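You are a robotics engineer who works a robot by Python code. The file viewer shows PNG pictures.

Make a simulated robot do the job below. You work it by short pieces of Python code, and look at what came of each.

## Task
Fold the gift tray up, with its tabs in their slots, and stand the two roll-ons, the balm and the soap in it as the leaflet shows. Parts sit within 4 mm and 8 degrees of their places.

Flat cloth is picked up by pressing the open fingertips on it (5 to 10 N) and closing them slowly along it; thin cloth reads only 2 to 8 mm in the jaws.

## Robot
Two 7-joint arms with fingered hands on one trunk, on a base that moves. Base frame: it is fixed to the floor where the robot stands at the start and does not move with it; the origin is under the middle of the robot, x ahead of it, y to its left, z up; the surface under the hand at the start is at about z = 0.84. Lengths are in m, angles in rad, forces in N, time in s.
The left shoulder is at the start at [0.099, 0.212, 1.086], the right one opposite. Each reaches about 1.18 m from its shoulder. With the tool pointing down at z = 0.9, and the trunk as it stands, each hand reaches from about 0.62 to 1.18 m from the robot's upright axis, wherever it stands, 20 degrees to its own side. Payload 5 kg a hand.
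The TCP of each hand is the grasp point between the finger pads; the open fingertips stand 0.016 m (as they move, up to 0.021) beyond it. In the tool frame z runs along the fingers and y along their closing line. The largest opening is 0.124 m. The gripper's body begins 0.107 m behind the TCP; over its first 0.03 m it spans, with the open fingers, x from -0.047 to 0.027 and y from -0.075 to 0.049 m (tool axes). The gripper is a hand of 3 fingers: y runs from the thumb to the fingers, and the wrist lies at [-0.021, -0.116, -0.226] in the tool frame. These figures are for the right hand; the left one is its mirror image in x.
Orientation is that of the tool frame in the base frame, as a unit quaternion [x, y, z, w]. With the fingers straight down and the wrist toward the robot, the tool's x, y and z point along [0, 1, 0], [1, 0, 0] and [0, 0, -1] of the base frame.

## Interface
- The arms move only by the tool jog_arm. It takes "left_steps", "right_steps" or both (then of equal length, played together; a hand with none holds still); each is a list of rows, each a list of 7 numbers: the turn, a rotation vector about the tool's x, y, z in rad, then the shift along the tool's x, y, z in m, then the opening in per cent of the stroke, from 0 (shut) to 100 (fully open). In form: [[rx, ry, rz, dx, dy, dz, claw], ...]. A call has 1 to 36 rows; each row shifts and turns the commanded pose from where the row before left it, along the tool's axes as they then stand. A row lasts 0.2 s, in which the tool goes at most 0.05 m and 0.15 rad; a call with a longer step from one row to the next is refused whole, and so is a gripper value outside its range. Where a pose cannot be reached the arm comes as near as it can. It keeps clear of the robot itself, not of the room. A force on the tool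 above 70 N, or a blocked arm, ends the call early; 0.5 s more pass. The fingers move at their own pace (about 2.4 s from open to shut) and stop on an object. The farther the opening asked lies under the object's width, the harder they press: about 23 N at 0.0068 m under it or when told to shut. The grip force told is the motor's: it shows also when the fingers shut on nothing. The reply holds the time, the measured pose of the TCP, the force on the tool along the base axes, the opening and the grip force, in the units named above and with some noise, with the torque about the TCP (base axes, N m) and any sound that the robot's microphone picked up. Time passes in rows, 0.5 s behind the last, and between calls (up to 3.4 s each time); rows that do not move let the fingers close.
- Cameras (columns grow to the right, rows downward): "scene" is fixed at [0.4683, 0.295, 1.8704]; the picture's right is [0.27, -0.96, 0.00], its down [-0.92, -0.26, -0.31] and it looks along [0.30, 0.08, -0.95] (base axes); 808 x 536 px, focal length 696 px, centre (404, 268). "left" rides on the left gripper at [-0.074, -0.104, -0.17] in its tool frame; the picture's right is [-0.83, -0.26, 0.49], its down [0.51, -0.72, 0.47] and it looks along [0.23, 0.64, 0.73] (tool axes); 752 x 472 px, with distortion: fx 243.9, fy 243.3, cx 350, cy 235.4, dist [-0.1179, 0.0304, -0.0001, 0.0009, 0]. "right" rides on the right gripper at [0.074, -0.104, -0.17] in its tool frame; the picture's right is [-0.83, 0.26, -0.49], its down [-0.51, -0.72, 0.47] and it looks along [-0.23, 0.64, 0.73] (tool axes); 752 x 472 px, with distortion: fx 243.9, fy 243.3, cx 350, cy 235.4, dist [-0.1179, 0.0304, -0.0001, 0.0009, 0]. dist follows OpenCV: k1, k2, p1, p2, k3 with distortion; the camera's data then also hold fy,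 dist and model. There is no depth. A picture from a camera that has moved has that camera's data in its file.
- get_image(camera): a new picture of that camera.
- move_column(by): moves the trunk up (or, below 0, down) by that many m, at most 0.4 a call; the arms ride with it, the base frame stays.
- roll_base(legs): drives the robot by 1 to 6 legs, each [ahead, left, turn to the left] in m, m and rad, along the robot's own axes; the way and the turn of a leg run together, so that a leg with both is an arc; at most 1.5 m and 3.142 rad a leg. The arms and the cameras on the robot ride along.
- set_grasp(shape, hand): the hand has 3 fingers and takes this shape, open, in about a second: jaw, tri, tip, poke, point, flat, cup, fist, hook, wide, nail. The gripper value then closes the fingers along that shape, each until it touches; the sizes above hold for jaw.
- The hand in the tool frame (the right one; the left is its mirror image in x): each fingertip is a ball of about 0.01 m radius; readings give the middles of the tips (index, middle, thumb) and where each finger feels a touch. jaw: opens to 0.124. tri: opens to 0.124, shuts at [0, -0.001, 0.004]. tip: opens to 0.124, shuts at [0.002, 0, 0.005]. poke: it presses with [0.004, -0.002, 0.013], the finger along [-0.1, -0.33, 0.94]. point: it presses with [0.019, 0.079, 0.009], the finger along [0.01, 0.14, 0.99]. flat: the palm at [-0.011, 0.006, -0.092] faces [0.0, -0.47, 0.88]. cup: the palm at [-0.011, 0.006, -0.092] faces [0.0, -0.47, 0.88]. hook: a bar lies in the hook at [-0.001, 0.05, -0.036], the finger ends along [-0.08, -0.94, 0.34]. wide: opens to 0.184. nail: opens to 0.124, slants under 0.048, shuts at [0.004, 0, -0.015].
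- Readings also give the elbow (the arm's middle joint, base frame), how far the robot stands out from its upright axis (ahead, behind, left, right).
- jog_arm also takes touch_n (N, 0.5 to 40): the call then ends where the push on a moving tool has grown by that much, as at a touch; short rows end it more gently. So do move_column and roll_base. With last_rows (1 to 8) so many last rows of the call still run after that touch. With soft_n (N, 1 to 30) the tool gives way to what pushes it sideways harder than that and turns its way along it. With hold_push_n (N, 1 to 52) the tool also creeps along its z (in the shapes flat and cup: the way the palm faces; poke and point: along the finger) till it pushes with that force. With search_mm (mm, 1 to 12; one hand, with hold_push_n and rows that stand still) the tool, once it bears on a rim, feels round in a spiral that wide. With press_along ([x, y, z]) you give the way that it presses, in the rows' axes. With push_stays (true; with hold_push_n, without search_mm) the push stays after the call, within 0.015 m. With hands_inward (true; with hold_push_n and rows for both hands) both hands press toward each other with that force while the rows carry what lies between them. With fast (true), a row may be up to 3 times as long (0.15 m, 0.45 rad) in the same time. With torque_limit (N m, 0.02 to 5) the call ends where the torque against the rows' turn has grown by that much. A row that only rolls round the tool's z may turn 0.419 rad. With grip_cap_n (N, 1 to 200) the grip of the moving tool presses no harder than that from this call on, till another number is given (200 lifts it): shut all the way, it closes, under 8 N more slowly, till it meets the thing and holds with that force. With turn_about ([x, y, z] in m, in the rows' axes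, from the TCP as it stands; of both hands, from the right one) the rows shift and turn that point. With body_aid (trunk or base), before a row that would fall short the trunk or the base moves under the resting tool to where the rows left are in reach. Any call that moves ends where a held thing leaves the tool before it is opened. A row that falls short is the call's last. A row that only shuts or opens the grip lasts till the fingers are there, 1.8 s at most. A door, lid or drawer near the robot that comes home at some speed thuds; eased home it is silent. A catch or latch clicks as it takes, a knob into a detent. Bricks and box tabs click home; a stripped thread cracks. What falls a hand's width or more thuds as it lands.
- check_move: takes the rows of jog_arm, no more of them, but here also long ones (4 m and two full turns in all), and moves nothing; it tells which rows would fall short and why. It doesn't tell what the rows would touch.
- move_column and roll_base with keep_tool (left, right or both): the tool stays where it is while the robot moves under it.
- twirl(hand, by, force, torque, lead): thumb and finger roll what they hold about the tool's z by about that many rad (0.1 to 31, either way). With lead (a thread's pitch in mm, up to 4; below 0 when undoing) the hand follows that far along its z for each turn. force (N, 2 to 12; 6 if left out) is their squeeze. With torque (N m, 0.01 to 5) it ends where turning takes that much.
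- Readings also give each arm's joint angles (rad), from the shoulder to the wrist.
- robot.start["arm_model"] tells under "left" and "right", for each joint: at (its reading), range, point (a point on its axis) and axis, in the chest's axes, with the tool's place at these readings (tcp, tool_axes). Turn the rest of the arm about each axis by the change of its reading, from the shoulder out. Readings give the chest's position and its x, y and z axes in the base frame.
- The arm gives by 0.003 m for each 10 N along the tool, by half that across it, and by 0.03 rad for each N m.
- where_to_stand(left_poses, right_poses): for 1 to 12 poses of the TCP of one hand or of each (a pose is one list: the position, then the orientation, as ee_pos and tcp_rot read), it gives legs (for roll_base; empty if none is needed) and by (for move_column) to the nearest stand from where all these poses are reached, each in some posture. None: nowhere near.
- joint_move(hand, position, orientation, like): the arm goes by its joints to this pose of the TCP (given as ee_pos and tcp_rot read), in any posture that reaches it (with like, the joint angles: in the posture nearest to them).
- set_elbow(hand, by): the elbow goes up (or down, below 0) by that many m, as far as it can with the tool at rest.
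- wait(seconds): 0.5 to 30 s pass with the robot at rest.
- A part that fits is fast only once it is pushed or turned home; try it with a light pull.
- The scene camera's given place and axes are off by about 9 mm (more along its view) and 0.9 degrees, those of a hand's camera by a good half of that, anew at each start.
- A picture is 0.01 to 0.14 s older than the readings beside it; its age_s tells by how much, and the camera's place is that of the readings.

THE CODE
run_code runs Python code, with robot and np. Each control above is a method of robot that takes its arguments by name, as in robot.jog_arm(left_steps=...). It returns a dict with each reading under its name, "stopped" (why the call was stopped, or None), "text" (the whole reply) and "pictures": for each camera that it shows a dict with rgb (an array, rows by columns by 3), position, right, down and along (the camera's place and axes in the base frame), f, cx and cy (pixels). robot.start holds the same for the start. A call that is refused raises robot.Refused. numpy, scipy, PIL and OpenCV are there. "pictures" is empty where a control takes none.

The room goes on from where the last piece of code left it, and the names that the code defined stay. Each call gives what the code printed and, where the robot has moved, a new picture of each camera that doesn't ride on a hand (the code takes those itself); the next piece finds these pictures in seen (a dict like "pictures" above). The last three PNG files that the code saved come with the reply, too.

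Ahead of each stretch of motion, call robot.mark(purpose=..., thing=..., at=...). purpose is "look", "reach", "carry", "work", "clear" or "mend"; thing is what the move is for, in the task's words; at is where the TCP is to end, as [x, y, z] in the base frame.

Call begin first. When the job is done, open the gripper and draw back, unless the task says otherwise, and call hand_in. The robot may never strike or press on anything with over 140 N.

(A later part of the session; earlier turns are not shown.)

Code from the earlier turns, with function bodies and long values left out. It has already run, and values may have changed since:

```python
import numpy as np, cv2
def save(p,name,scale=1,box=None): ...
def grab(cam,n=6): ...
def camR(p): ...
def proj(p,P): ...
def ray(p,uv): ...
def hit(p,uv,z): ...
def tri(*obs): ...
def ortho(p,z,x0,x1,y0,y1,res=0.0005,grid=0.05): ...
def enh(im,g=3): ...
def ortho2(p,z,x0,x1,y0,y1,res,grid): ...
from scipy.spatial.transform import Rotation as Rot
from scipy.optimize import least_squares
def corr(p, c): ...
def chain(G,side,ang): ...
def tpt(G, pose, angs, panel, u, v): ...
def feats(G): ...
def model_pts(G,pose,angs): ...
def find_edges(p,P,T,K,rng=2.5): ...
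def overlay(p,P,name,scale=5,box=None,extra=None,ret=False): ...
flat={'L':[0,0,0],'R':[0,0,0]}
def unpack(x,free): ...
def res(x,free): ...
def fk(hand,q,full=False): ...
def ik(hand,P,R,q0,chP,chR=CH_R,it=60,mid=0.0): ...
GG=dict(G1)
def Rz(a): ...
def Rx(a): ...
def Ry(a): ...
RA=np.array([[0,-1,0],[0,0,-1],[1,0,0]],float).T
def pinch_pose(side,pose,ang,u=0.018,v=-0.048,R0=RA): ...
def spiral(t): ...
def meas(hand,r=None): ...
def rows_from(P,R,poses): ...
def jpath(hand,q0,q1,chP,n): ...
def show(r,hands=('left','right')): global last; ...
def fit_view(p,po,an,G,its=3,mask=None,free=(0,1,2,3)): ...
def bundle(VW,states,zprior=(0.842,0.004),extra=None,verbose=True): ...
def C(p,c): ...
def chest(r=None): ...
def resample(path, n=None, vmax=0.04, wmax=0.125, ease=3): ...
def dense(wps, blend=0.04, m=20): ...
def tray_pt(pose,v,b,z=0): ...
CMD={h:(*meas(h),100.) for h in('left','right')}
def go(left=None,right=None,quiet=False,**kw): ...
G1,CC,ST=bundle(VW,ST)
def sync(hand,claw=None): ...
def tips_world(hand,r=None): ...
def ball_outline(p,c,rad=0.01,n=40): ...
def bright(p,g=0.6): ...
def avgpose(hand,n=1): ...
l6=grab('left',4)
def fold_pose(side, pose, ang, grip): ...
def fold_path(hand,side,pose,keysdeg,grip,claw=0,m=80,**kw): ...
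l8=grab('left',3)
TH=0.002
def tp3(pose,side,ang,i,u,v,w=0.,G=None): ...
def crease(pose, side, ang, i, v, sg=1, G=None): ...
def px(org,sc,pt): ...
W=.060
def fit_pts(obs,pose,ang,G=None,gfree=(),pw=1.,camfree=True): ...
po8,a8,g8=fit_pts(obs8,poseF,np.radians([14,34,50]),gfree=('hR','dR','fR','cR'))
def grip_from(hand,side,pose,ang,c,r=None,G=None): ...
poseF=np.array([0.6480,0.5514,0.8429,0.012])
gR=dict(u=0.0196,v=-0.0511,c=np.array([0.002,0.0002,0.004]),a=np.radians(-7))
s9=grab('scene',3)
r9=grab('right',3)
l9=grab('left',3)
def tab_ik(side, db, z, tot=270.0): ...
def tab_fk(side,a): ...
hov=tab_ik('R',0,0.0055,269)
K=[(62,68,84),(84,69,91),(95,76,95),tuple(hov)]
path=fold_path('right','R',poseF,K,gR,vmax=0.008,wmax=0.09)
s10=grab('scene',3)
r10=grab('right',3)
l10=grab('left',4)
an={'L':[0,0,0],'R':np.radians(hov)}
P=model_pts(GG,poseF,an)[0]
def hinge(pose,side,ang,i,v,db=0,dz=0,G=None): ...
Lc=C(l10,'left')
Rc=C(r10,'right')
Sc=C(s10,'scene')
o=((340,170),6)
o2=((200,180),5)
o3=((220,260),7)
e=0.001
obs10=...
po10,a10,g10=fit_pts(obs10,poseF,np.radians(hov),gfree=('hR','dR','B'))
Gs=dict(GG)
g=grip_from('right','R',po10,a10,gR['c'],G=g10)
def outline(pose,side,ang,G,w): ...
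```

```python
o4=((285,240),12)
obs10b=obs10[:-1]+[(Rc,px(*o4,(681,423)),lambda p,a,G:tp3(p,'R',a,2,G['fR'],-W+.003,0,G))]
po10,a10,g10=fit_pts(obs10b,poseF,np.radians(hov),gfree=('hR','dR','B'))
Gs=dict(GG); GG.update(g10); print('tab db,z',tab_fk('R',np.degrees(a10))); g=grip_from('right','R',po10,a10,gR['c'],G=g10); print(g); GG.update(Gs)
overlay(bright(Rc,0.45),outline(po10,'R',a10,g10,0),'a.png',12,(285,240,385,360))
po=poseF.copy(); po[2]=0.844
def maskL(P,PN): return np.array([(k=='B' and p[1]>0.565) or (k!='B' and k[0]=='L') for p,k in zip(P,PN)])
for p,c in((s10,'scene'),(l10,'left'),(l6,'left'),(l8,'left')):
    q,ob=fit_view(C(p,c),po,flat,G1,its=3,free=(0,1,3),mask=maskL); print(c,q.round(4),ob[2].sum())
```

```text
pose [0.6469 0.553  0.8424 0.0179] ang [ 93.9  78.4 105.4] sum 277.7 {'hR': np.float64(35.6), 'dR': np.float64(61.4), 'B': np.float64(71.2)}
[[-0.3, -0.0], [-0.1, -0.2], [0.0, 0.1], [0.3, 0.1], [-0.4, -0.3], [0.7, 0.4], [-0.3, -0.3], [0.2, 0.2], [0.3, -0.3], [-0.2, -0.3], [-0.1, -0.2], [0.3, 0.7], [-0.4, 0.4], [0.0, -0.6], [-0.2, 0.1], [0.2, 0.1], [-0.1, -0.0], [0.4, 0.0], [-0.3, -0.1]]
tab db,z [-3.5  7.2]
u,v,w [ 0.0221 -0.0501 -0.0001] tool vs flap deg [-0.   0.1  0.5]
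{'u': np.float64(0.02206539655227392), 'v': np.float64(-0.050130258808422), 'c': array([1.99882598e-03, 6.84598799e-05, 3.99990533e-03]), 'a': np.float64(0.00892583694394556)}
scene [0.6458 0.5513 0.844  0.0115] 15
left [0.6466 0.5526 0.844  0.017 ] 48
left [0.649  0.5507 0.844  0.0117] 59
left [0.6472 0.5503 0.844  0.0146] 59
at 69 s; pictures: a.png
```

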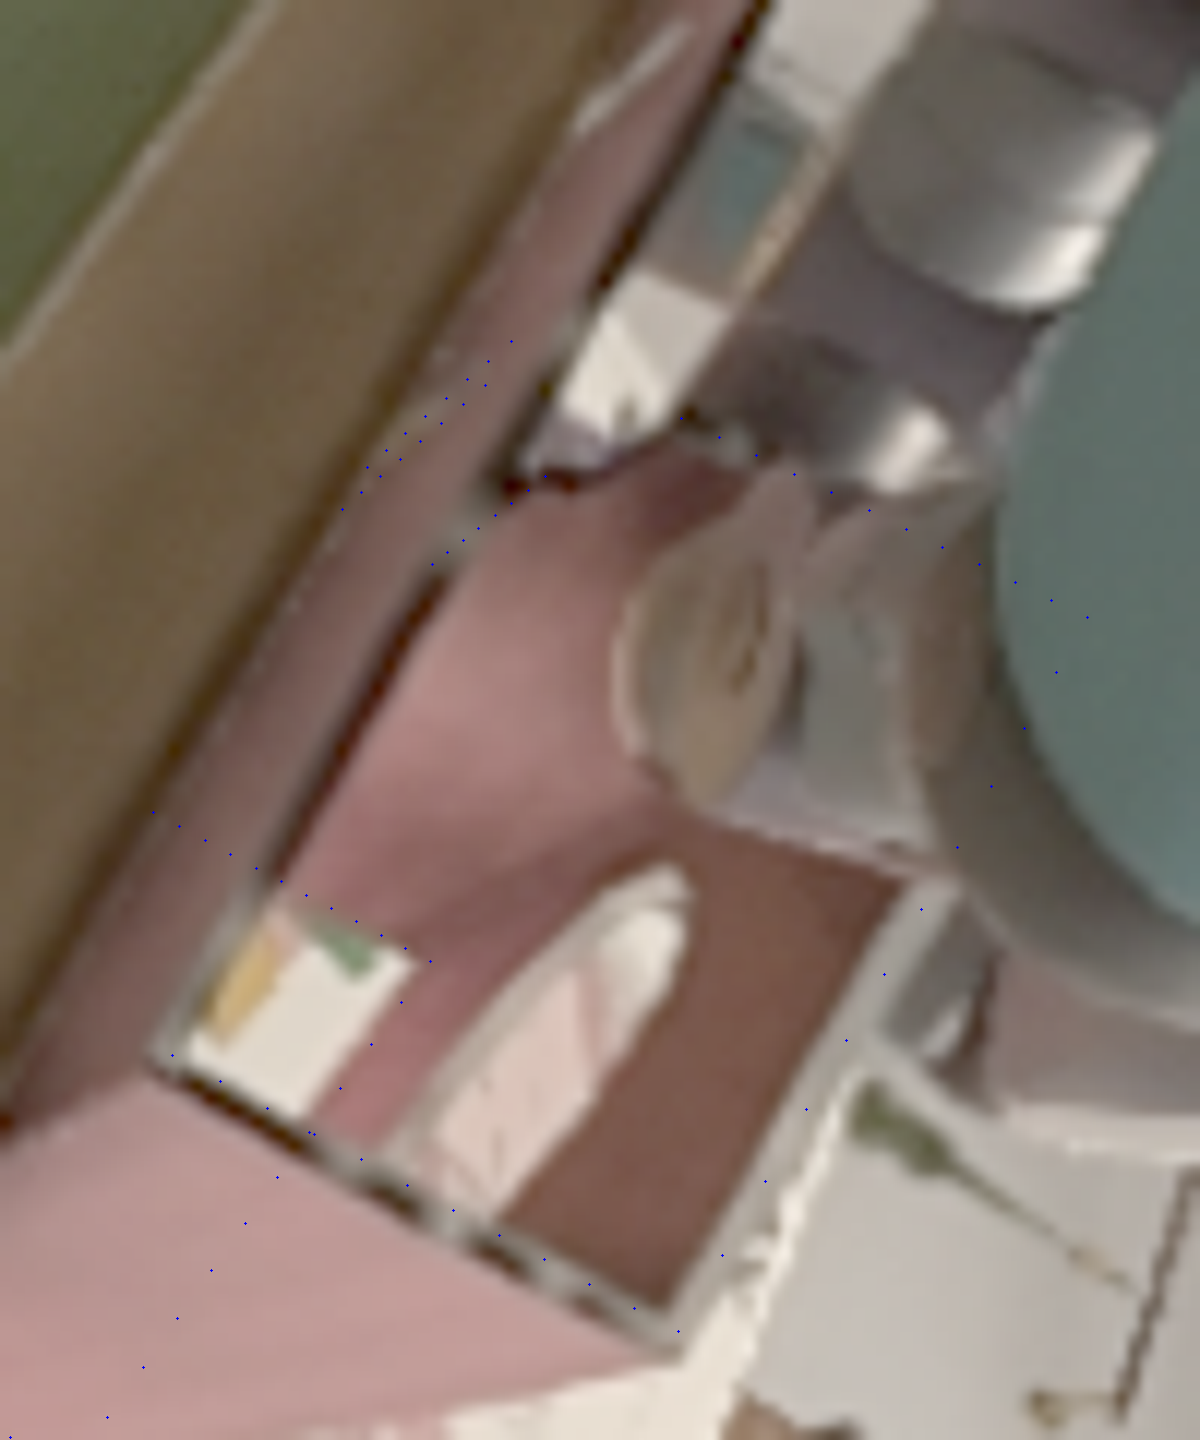

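```python
GG.update(hR=0.0356,dR=0.0615,B=0.0713)
poseF=np.array([0.6469,0.5529,0.8426,0.017])
P,R=meas('right'); c=gR['c']; X=P+R@c
Rn=Rz(0.017)@Rx(-np.radians(268.5))@RA
Xn=X+Rz(0.017)@np.array([0,0.0017,-0.0042]); Pn=Xn-Rn@c
CMD['right']=(P,R,0)
robot.mark(purpose='work',thing='gift tray',at=Pn.tolist())
path=resample(dense([CMD['right'],(Pn,Rn,0)]),n=5,ease=2)
r=go(right=path+[path[-1]]*2)
s11=grab('scene',3); r11=grab('right',5); l11=grab('left',4)
save(bright(r11,0.45),'a.png',12,(285,240,385,360)); save(l11,'b.png',6,(340,170,600,400))
```

```text
t 71.0 stopped: None
right pos [0.5925, 0.5419, 0.8621] rot [0.003, 0.707, 0.014, 0.707] F [0.4, -0.3, 0.5] T [0.03, -0.01, 0.07] open 0.0 grip 22.9
   tips [[0.0027, 0.0083, 0.0052], [-0.0126, -0.003, -0.0708], [-0.0011, -0.0082, 0.0027]] q [1.833, 0.824, -1.623, 2.1, -0.593, -0.672, 0.276]
  > left_mean force: [0.94, 0.3, 13.47]
  > left_touch: [-, [0.0162, 0.031, 0.0142], [-0.0058, -0.041, 0.0164]]
  > right_mean force: [0.41, 0.37, 0.22]
  > right_touch: [[0.0024, 0.0021, 0.005], -, [-0.0001, -0.001, 0.0024]]
  > right joints allow a turn about the tool's z of: [4.363, -3.316]
right off by mm [-0.5 -0.8  0. ] deg [-0.12 -0.01 -0.08]
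at 71 s; pictures: scene, a.png, b.png
```

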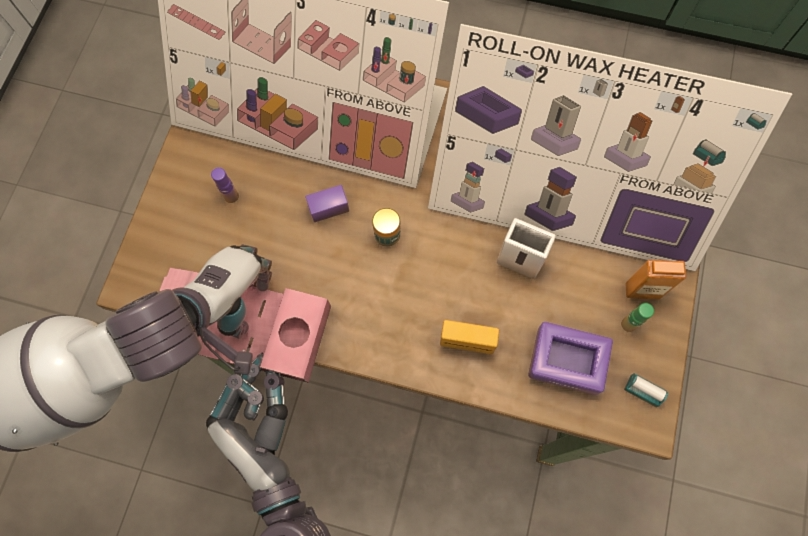

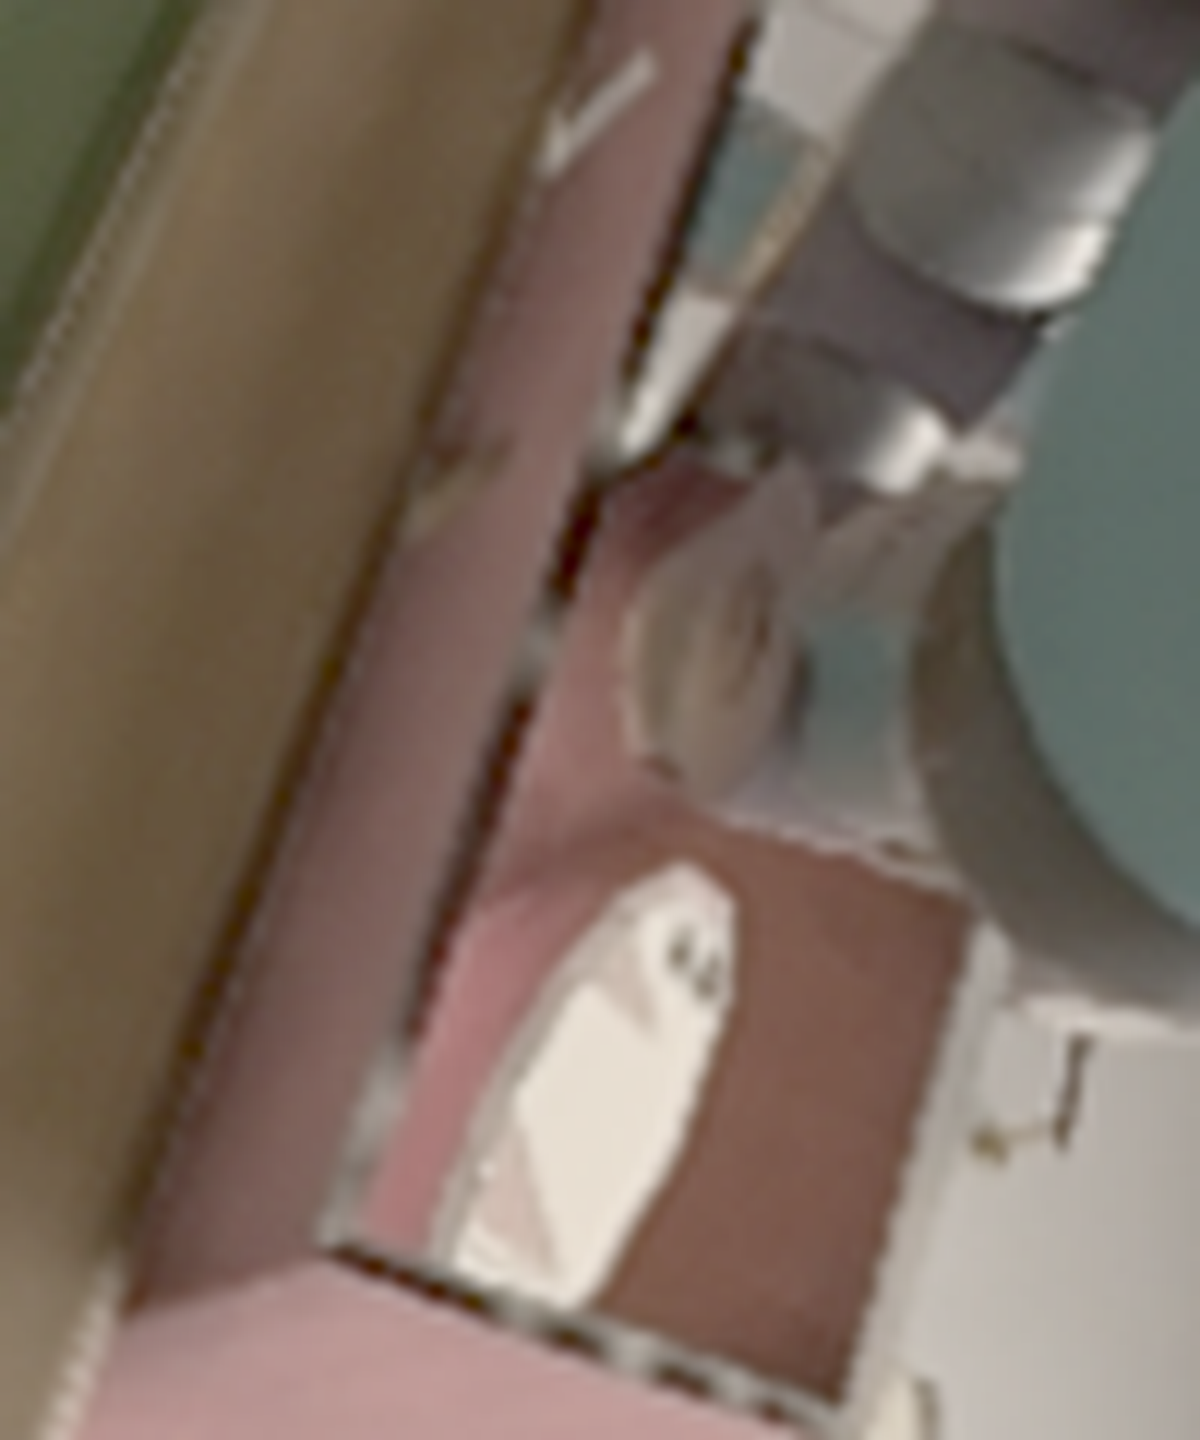

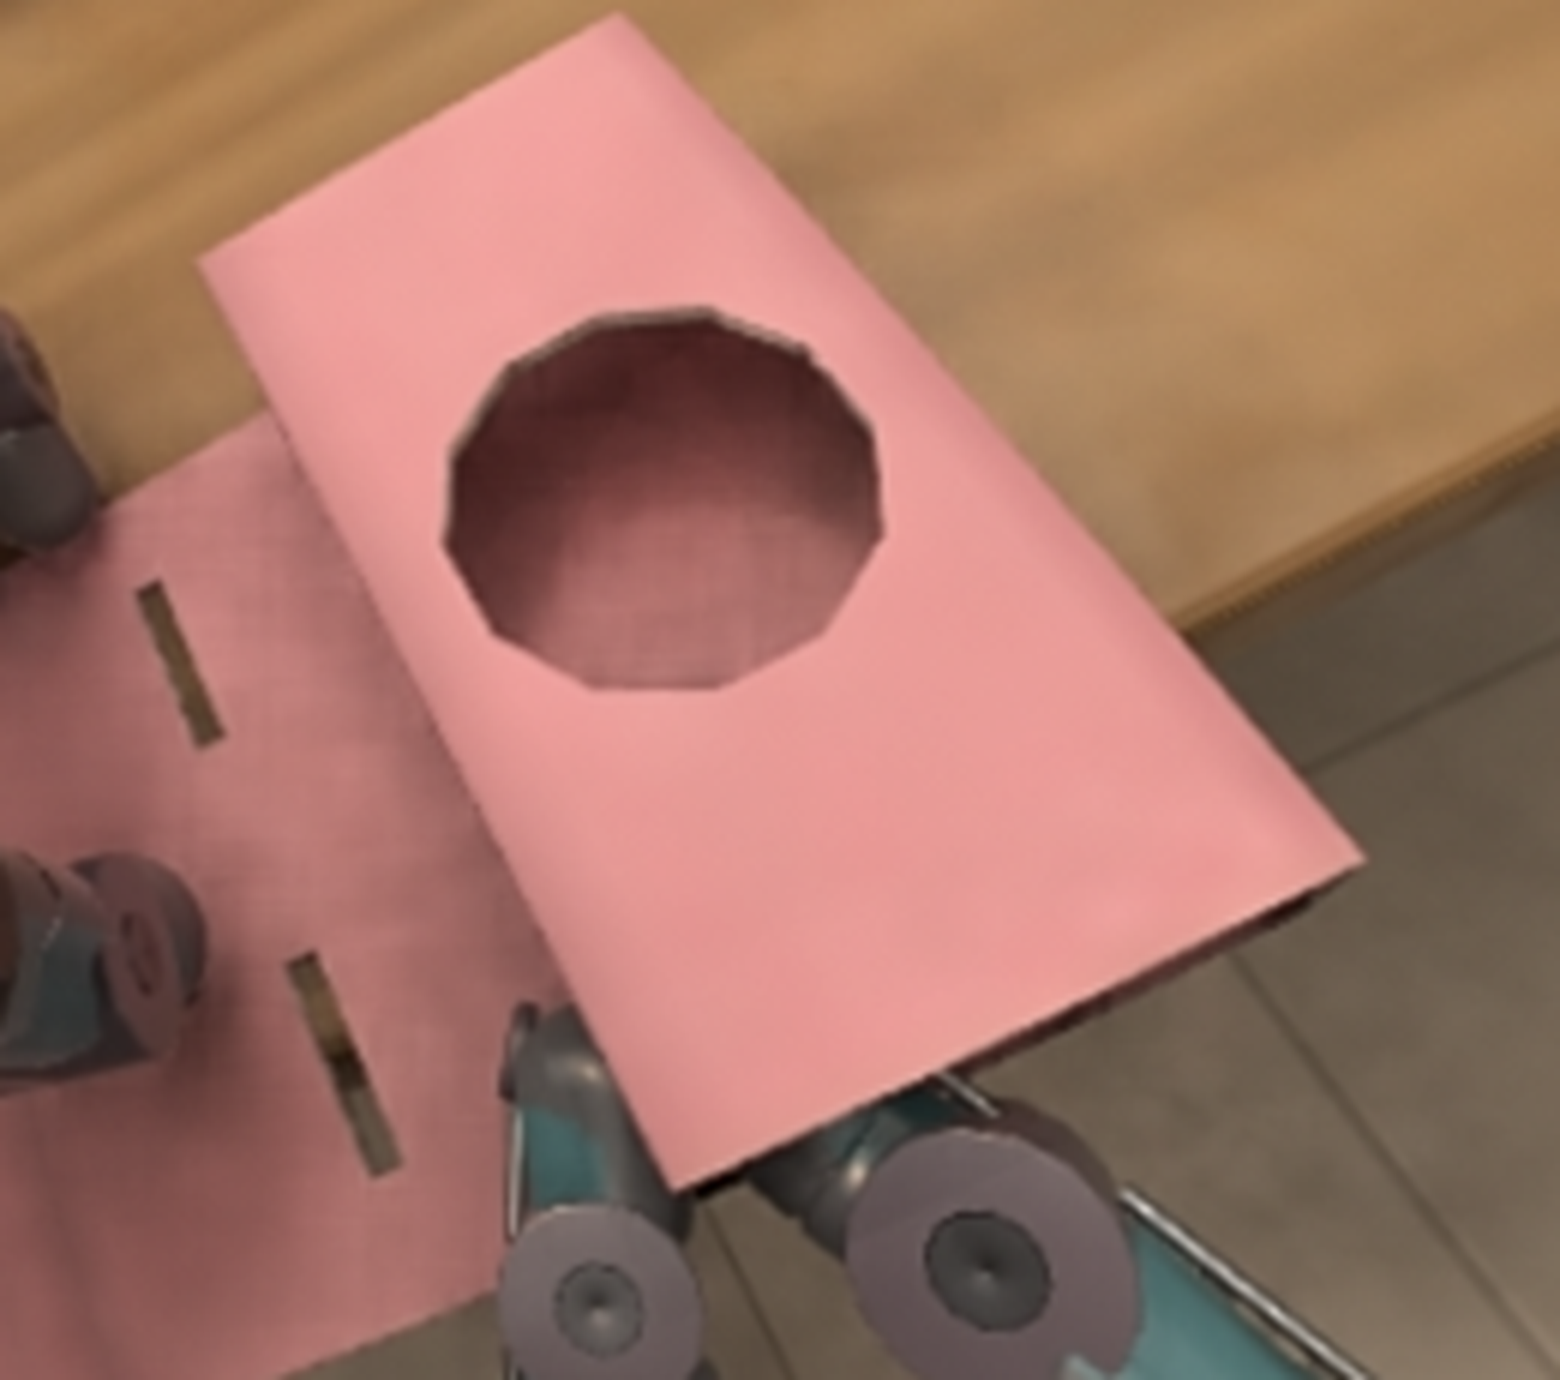

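```python
Lc=C(l11,'left');Rc=C(r11,'right')
o=((340,170),6)
obs11=[(Lc,px(*o,(197,260)),lambda p,a,G:hinge(p,'R',a,2,W,e,0.0005,G)),
(Lc,px(*o,(677,1193)),lambda p,a,G:hinge(p,'R',a,2,-W,e,0.0005,G)),
(Lc,px(*o,(620,10)),lambda p,a,G:hinge(p,'R',a,1,W,-e*.7,e*.7,G)),
(Lc,px(*o,(1366,859)),lambda p,a,G:hinge(p,'R',a,1,-W,-e,e*.4,G)),
(Lc,px(*o,(149,587)),lambda p,a,G:tp3(p,'R',a,-1,G['sL'],.044,TH/2,G)),
(Lc,px(*o,(387,1172)),lambda p,a,G:tp3(p,'R',a,-1,G['sL'],-.044,TH/2,G)),
(Lc,px(*o,(301,958)),lambda p,a,G:tp3(p,'R',a,-1,G['sL'],-.016,TH/2,G)),
(Rc,px(*o4,(341,1236)),lambda p,a,G:hinge(p,'R',a,0,-W,0,0,G)),
(Rc,px(*o4,(848,1418)),lambda p,a,G:hinge(p,'R',a,1,-W,0,0,G)),
(Rc,px(*o4,(684,428)),lambda p,a,G:tp3(p,'R',a,2,G['fR'],-W+.003,0,G)),
(Rc,px(*o4,(652,58)),lambda p,a,G:tp3(p,'R',a,-1,G['sL'],-.044,-TH/2,G)),
]
po11,a11,g11=fit_pts(obs11,poseF,np.radians([92,84,98]),gfree=('hR','dR','B'),pw=2)
Gs=dict(GG); GG.update(g11); print('tab db,z',tab_fk('R',np.degrees(a11))); g=grip_from('right','R',po11,a11,gR['c'],G=g11); print(g); GG.update(Gs)
overlay(bright(Rc,0.45),outline(po11,'R',a11,g11,0),'a.png',12,(285,240,385,360))
```

```text
pose [0.647  0.5525 0.8425 0.0157] ang [93.4 82.4 97.6] sum 273.4 {'hR': np.float64(35.4), 'dR': np.float64(61.4), 'B': np.float64(71.3)}
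[[-0.2, -0.3], [-0.2, -0.3], [-0.0, 0.4], [0.3, 0.0], [-0.3, -0.3], [0.3, 0.5], [-0.2, -0.1], [-0.2, -0.1], [0.3, -0.2], [-0.3, -0.1], [0.6, 0.2]]
tab db,z [-0.7  2.9]
u,v,w [ 0.0222 -0.0507  0.0003] tool vs flap deg [ 0.  -0.   4.7]
{'u': np.float64(0.022208737883190475), 'v': np.float64(-0.05066329883607663), 'c': array([0.00202351, 0.00048344, 0.00399997]), 'a': np.float64(0.08274394447958272)}
at 71 s; pictures: a.png
```

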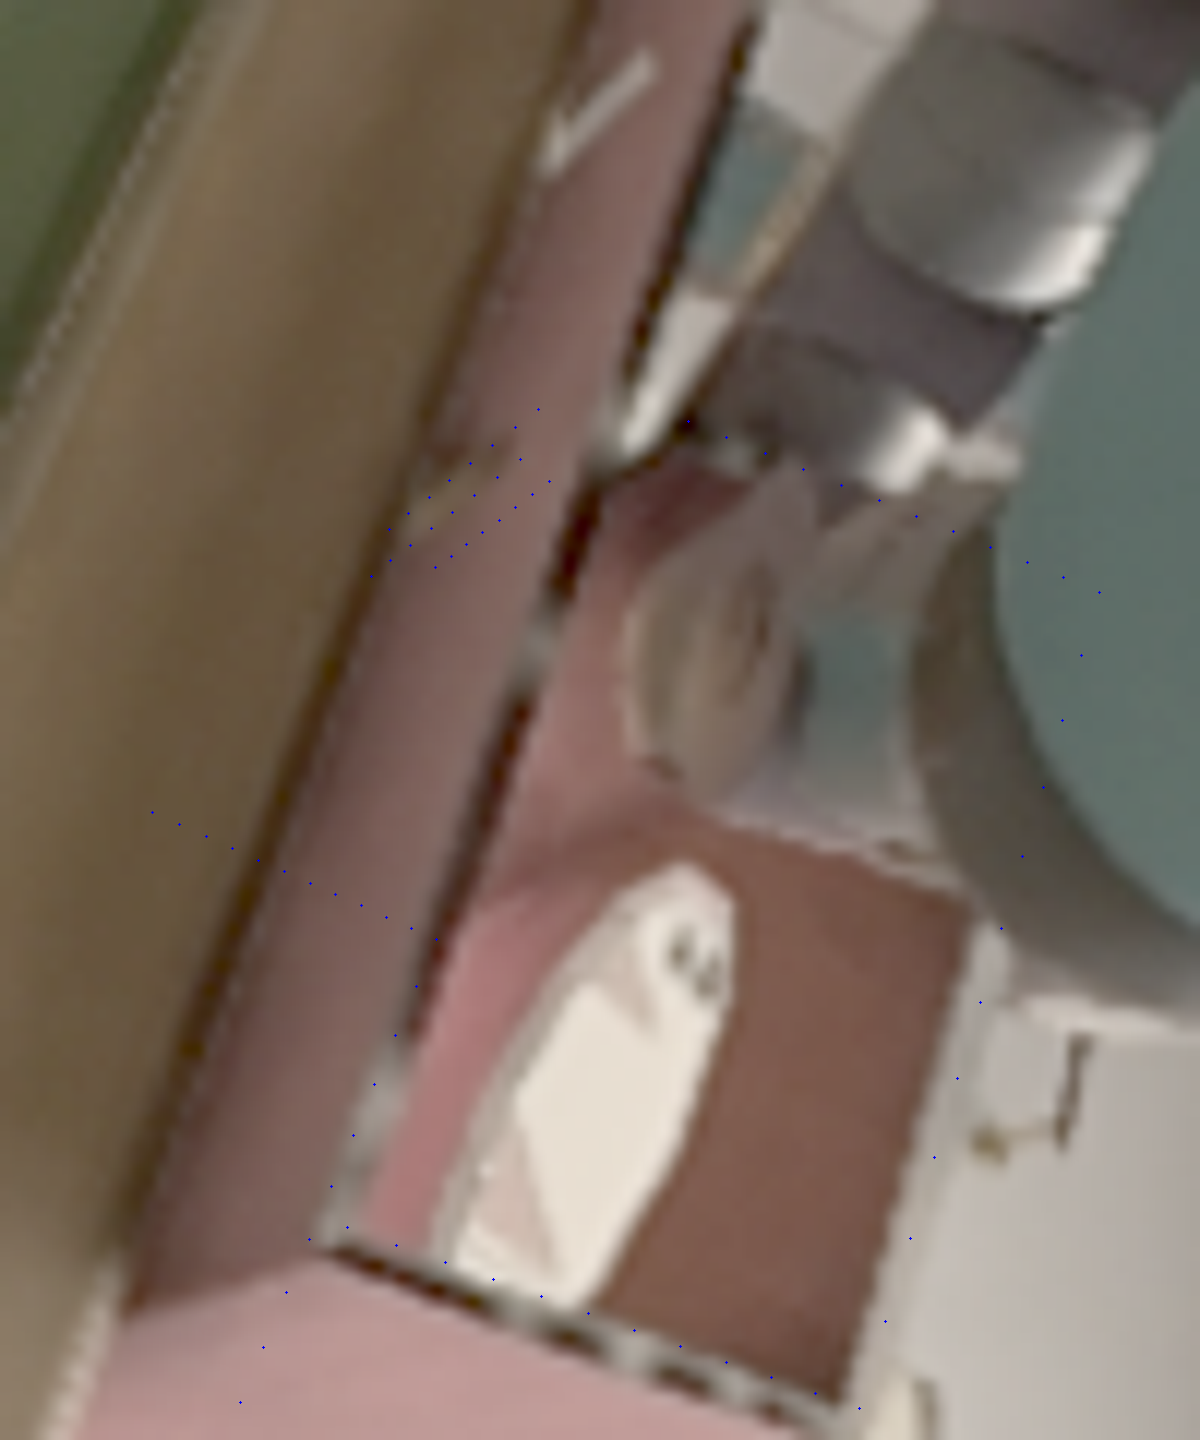

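```python
P,R=meas('right'); X=P+R@c
Rn=Rz(0.016)@Rx(-np.radians(266.5))@RA
CMD['right']=(P,R,0)
path=[]
for k,dz in enumerate([0.0008,0.0016,0.0024,0.0032,0.004,0.0046,0.0052,0.0058,0.0064]):
    t=min(1,(k+1)/2); Rk=R@Rot.from_rotvec(t*Rot.from_matrix(R.T@Rn).as_rotvec()).as_matrix()
    path.append((X+[0,0.0003*t,-dz]-Rk@c,Rk,0))
robot.mark(purpose='work',thing='gift tray tabs',at=path[-1][0].tolist())
r=go(right=path+[path[-1]]*2,touch_n=6)
print(r['text'][-400:])
r12=grab('right',5); l12=grab('left',4)
save(bright(r12,0.45),'a.png',12,(285,240,385,360)); save(l12,'b.png',6,(340,170,600,400))
```

```text
t 73.4 stopped: None
right pos [0.5932, 0.5435, 0.8584] rot [0.016, 0.706, 0.027, 0.708] F [-0.4, 1.3, 5.4] T [0.0, 0.05, 0.04] open 0.0 grip 22.8
   tips [[0.0027, 0.0083, 0.0052], [-0.0126, -0.003, -0.0708], [-0.0011, -0.0082, 0.0027]] q [1.792, 0.82, -1.595, 2.089, -0.648, -0.668, 0.321]
  > left_mean force: [1.22, 0.65, 13.33]
  > left_touch: [-, [0.0157, 0.0317, 0.0136], [-0.0041, -0.041, 0.0167]]
  > right_mean force: [0.27, 0.49, 5.06]
  > right_touch: [[0.0031, 0.0022, 0.005], -, [0.0003, -0.0015, 0.0035]]
  > right joints allow a turn about the tool's z of: [4.363, -3.316]
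  > heard: click, click
right off by mm [0.7 1.4 2.7] deg [-0.01 -0.19 -0.03]
0.648, -0.668, 0.321]
right_elbow: [0.2248, 0.01, 0.9442]
right joints allow a turn about the tool's z of: [4.363, -3.316]
trunk travel left (down, up): [-0.275, 0.288]
robot x, y, heading: [-0.1982, 0.547, 0.004]
stands out: [0.954, 0.298, 0.5, 0.614]
chest position: [-0.1194, 0.5478, 1.0985]
chest axes: [[0.8084, 0.0032, -0.5887], [-0.004, 1.0, 0.0], [0.5887, 0.0024, 0.8084]]
heard: click, click
at 73 s; pictures: scene, a.png, b.png
```

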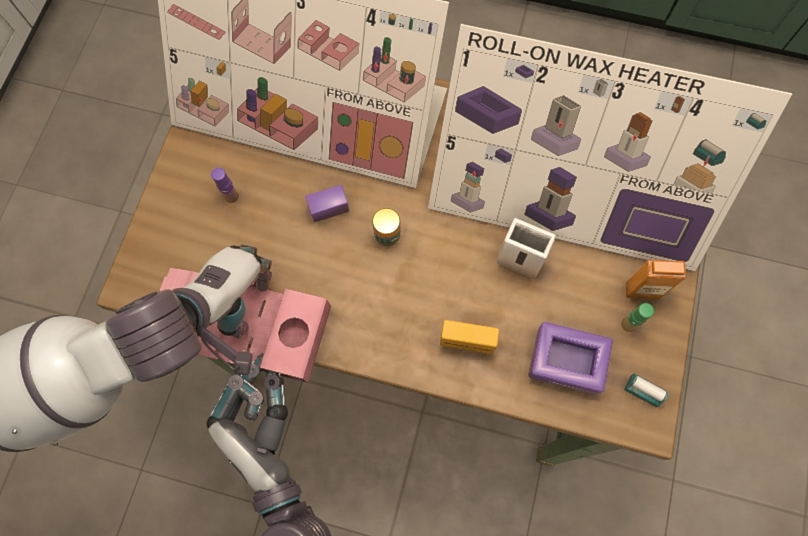

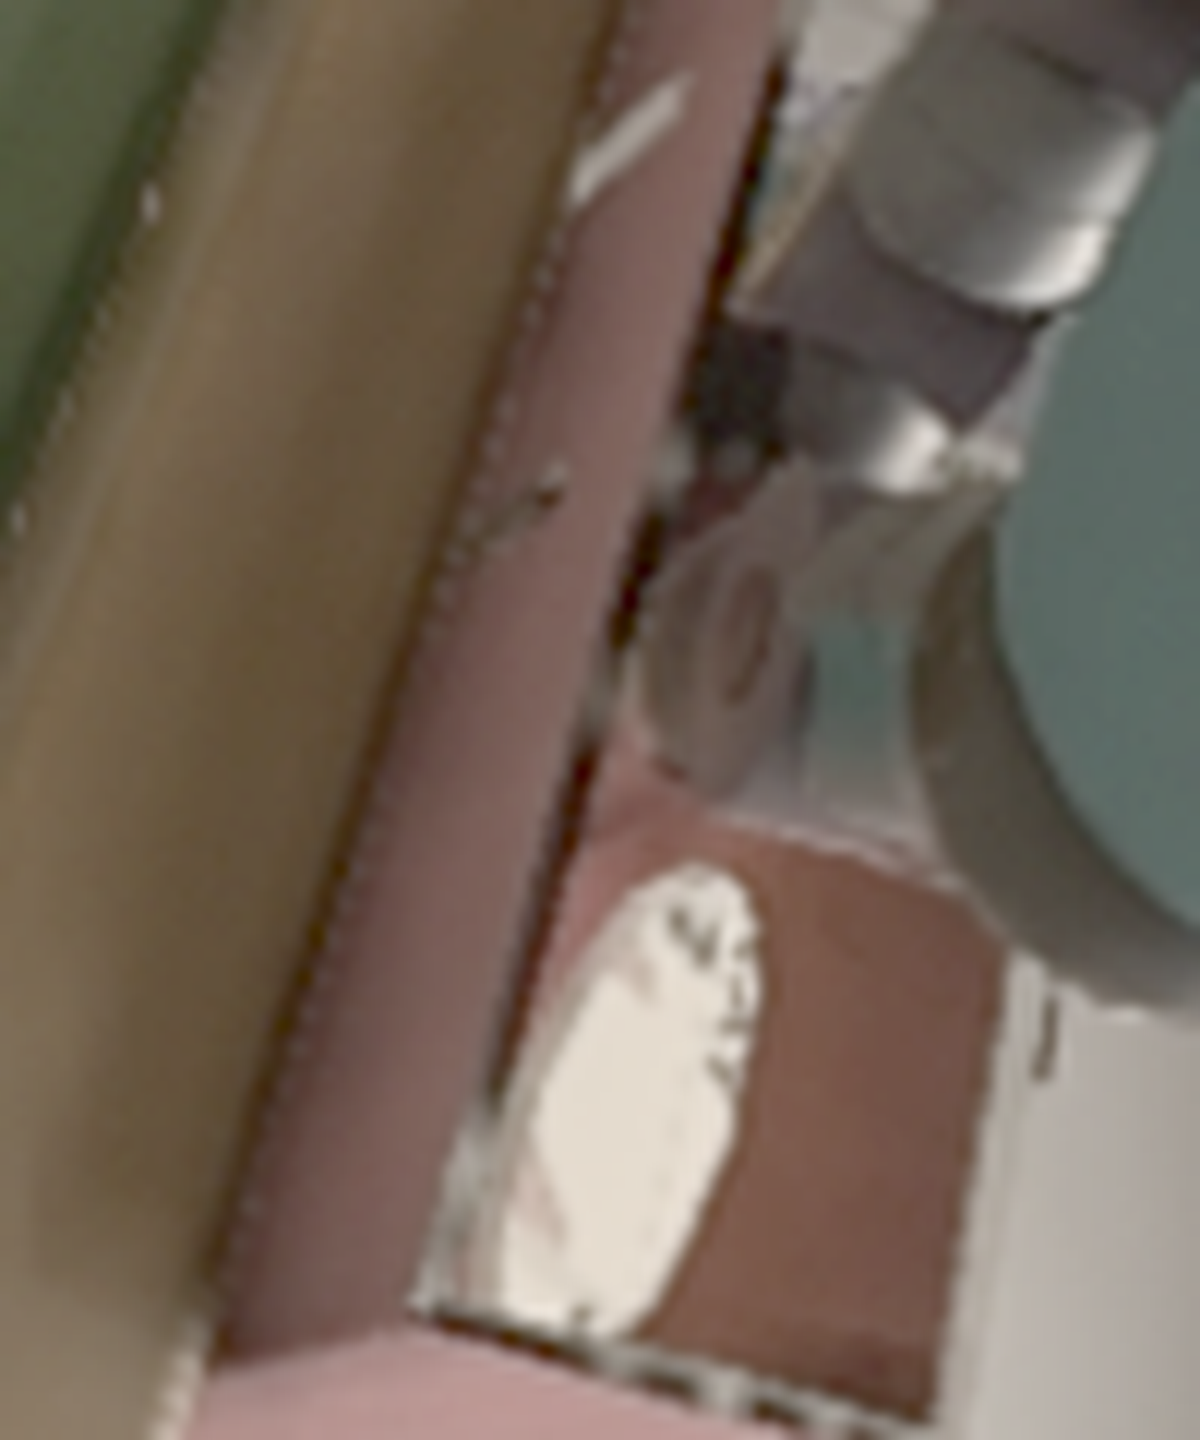

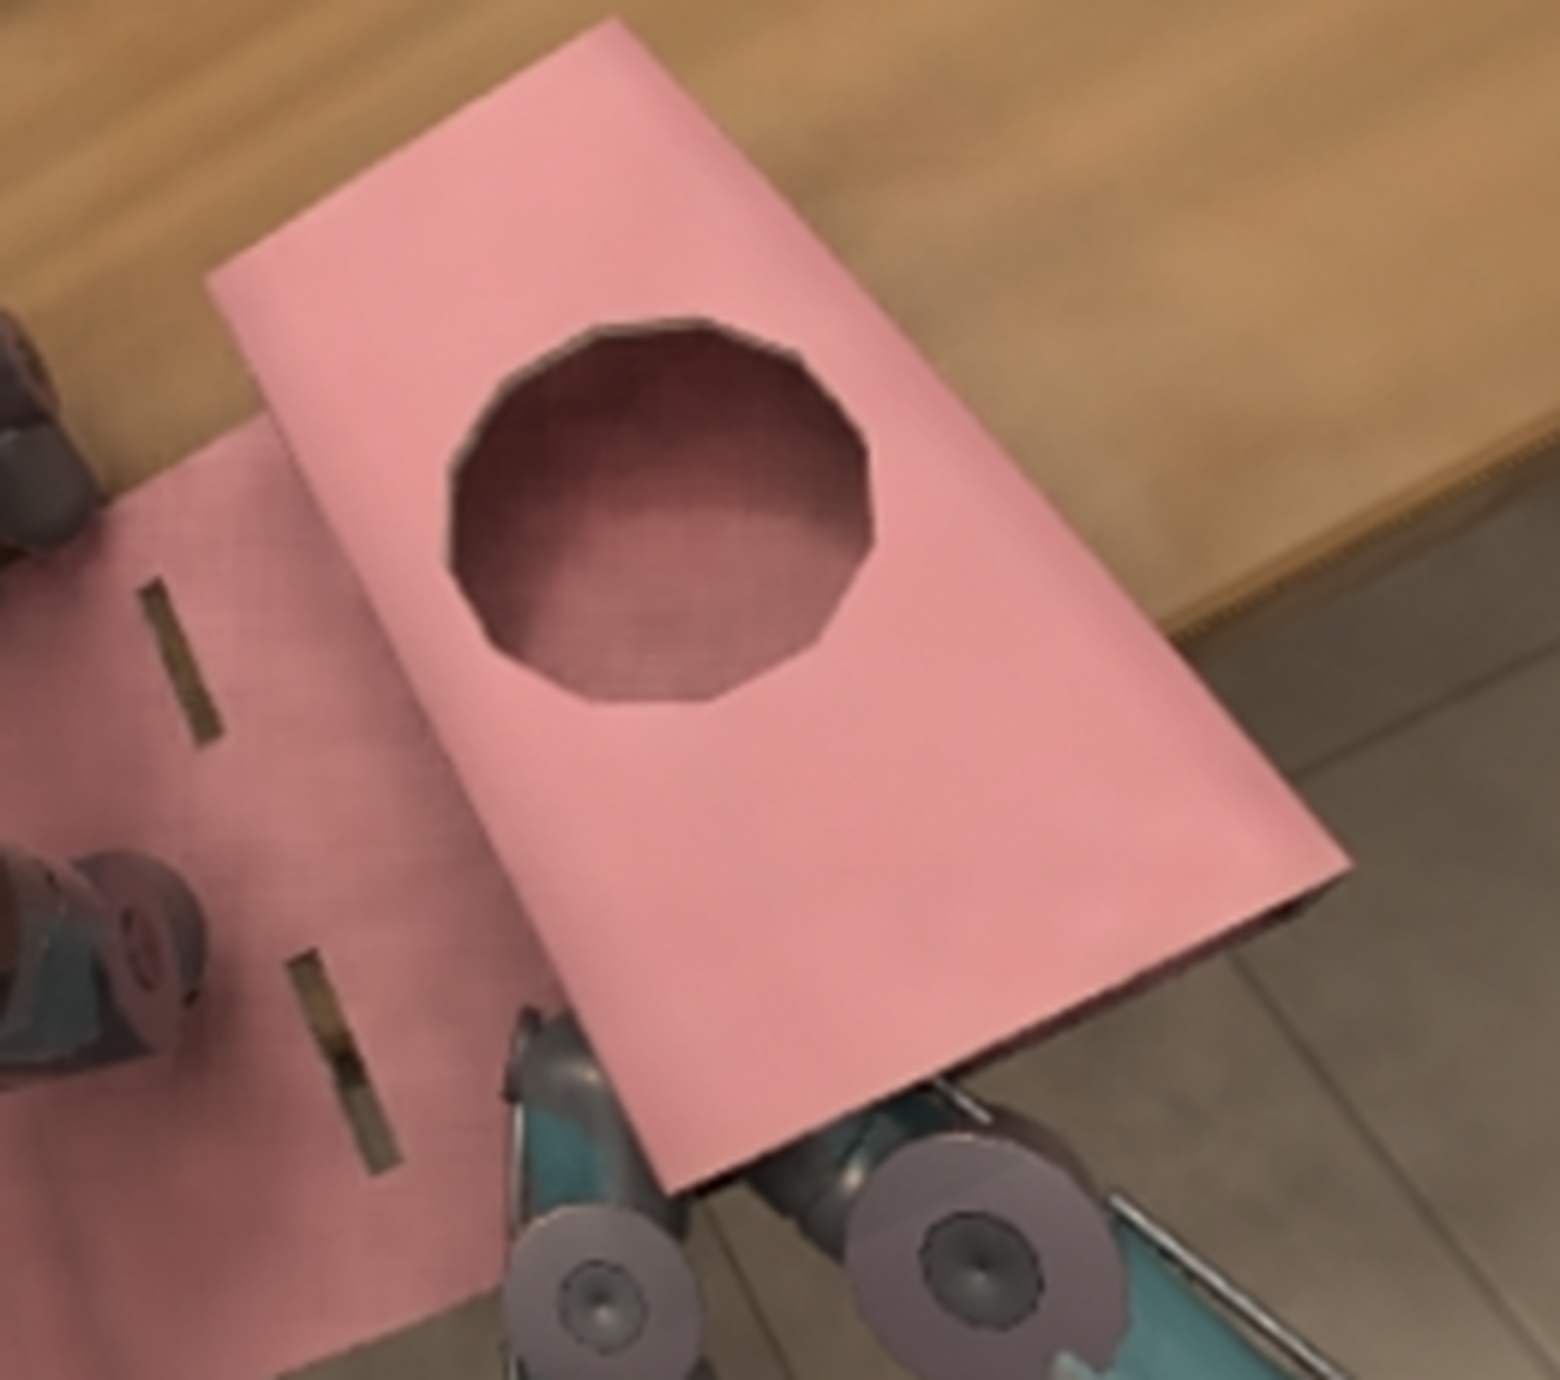

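```python
P,R,_=CMD['right']
P1=P+[0,0,0.003]; P2=P+[-0.06,-0.001,0.007]
robot.mark(purpose='clear',thing='gift tray',at=P2.tolist())
path=[(P+[0,0,0.002],R,11),(P1,R,11),(P1,R,11),(P1+[0,0,0.001],R,11)]+resample(dense([(P1+[0,0,0.001],R,11),(P2,R,11)]),vmax=0.015)
r=go(right=path)
s13=grab('scene',4); r13=grab('right',4); l13=grab('left',4)
save(bright(r13,0.45),'a.png',9,(290,260,420,400)); save(l13,'b.png',6,(340,170,600,400)); save(s13,'c.png',7,(220,260,370,410))
```

```text
t 76.1 stopped: None
right pos [0.5338, 0.5413, 0.8621] rot [0.017, 0.707, 0.025, 0.707] F [-0.7, 0.2, -0.6] T [-0.03, 0.0, 0.01] open 0.0148 grip 0.0
   tips [[0.0017, 0.017, 0.0045], [-0.0132, -0.0045, -0.0567], [-0.0001, -0.0172, 0.0043]] q [1.78, 0.864, -1.628, 2.234, -0.634, -0.768, 0.264]
  > left_touch: [-, -, [-0.0041, -0.0416, 0.0162]]
  > right joints allow a turn about the tool's z of: [4.363, -3.142]
right off by mm [ 1.3  0.2 -0.6] deg [-0.1  -0.02 -0.27]
at 76 s; pictures: scene, a.png, b.png, c.png
```

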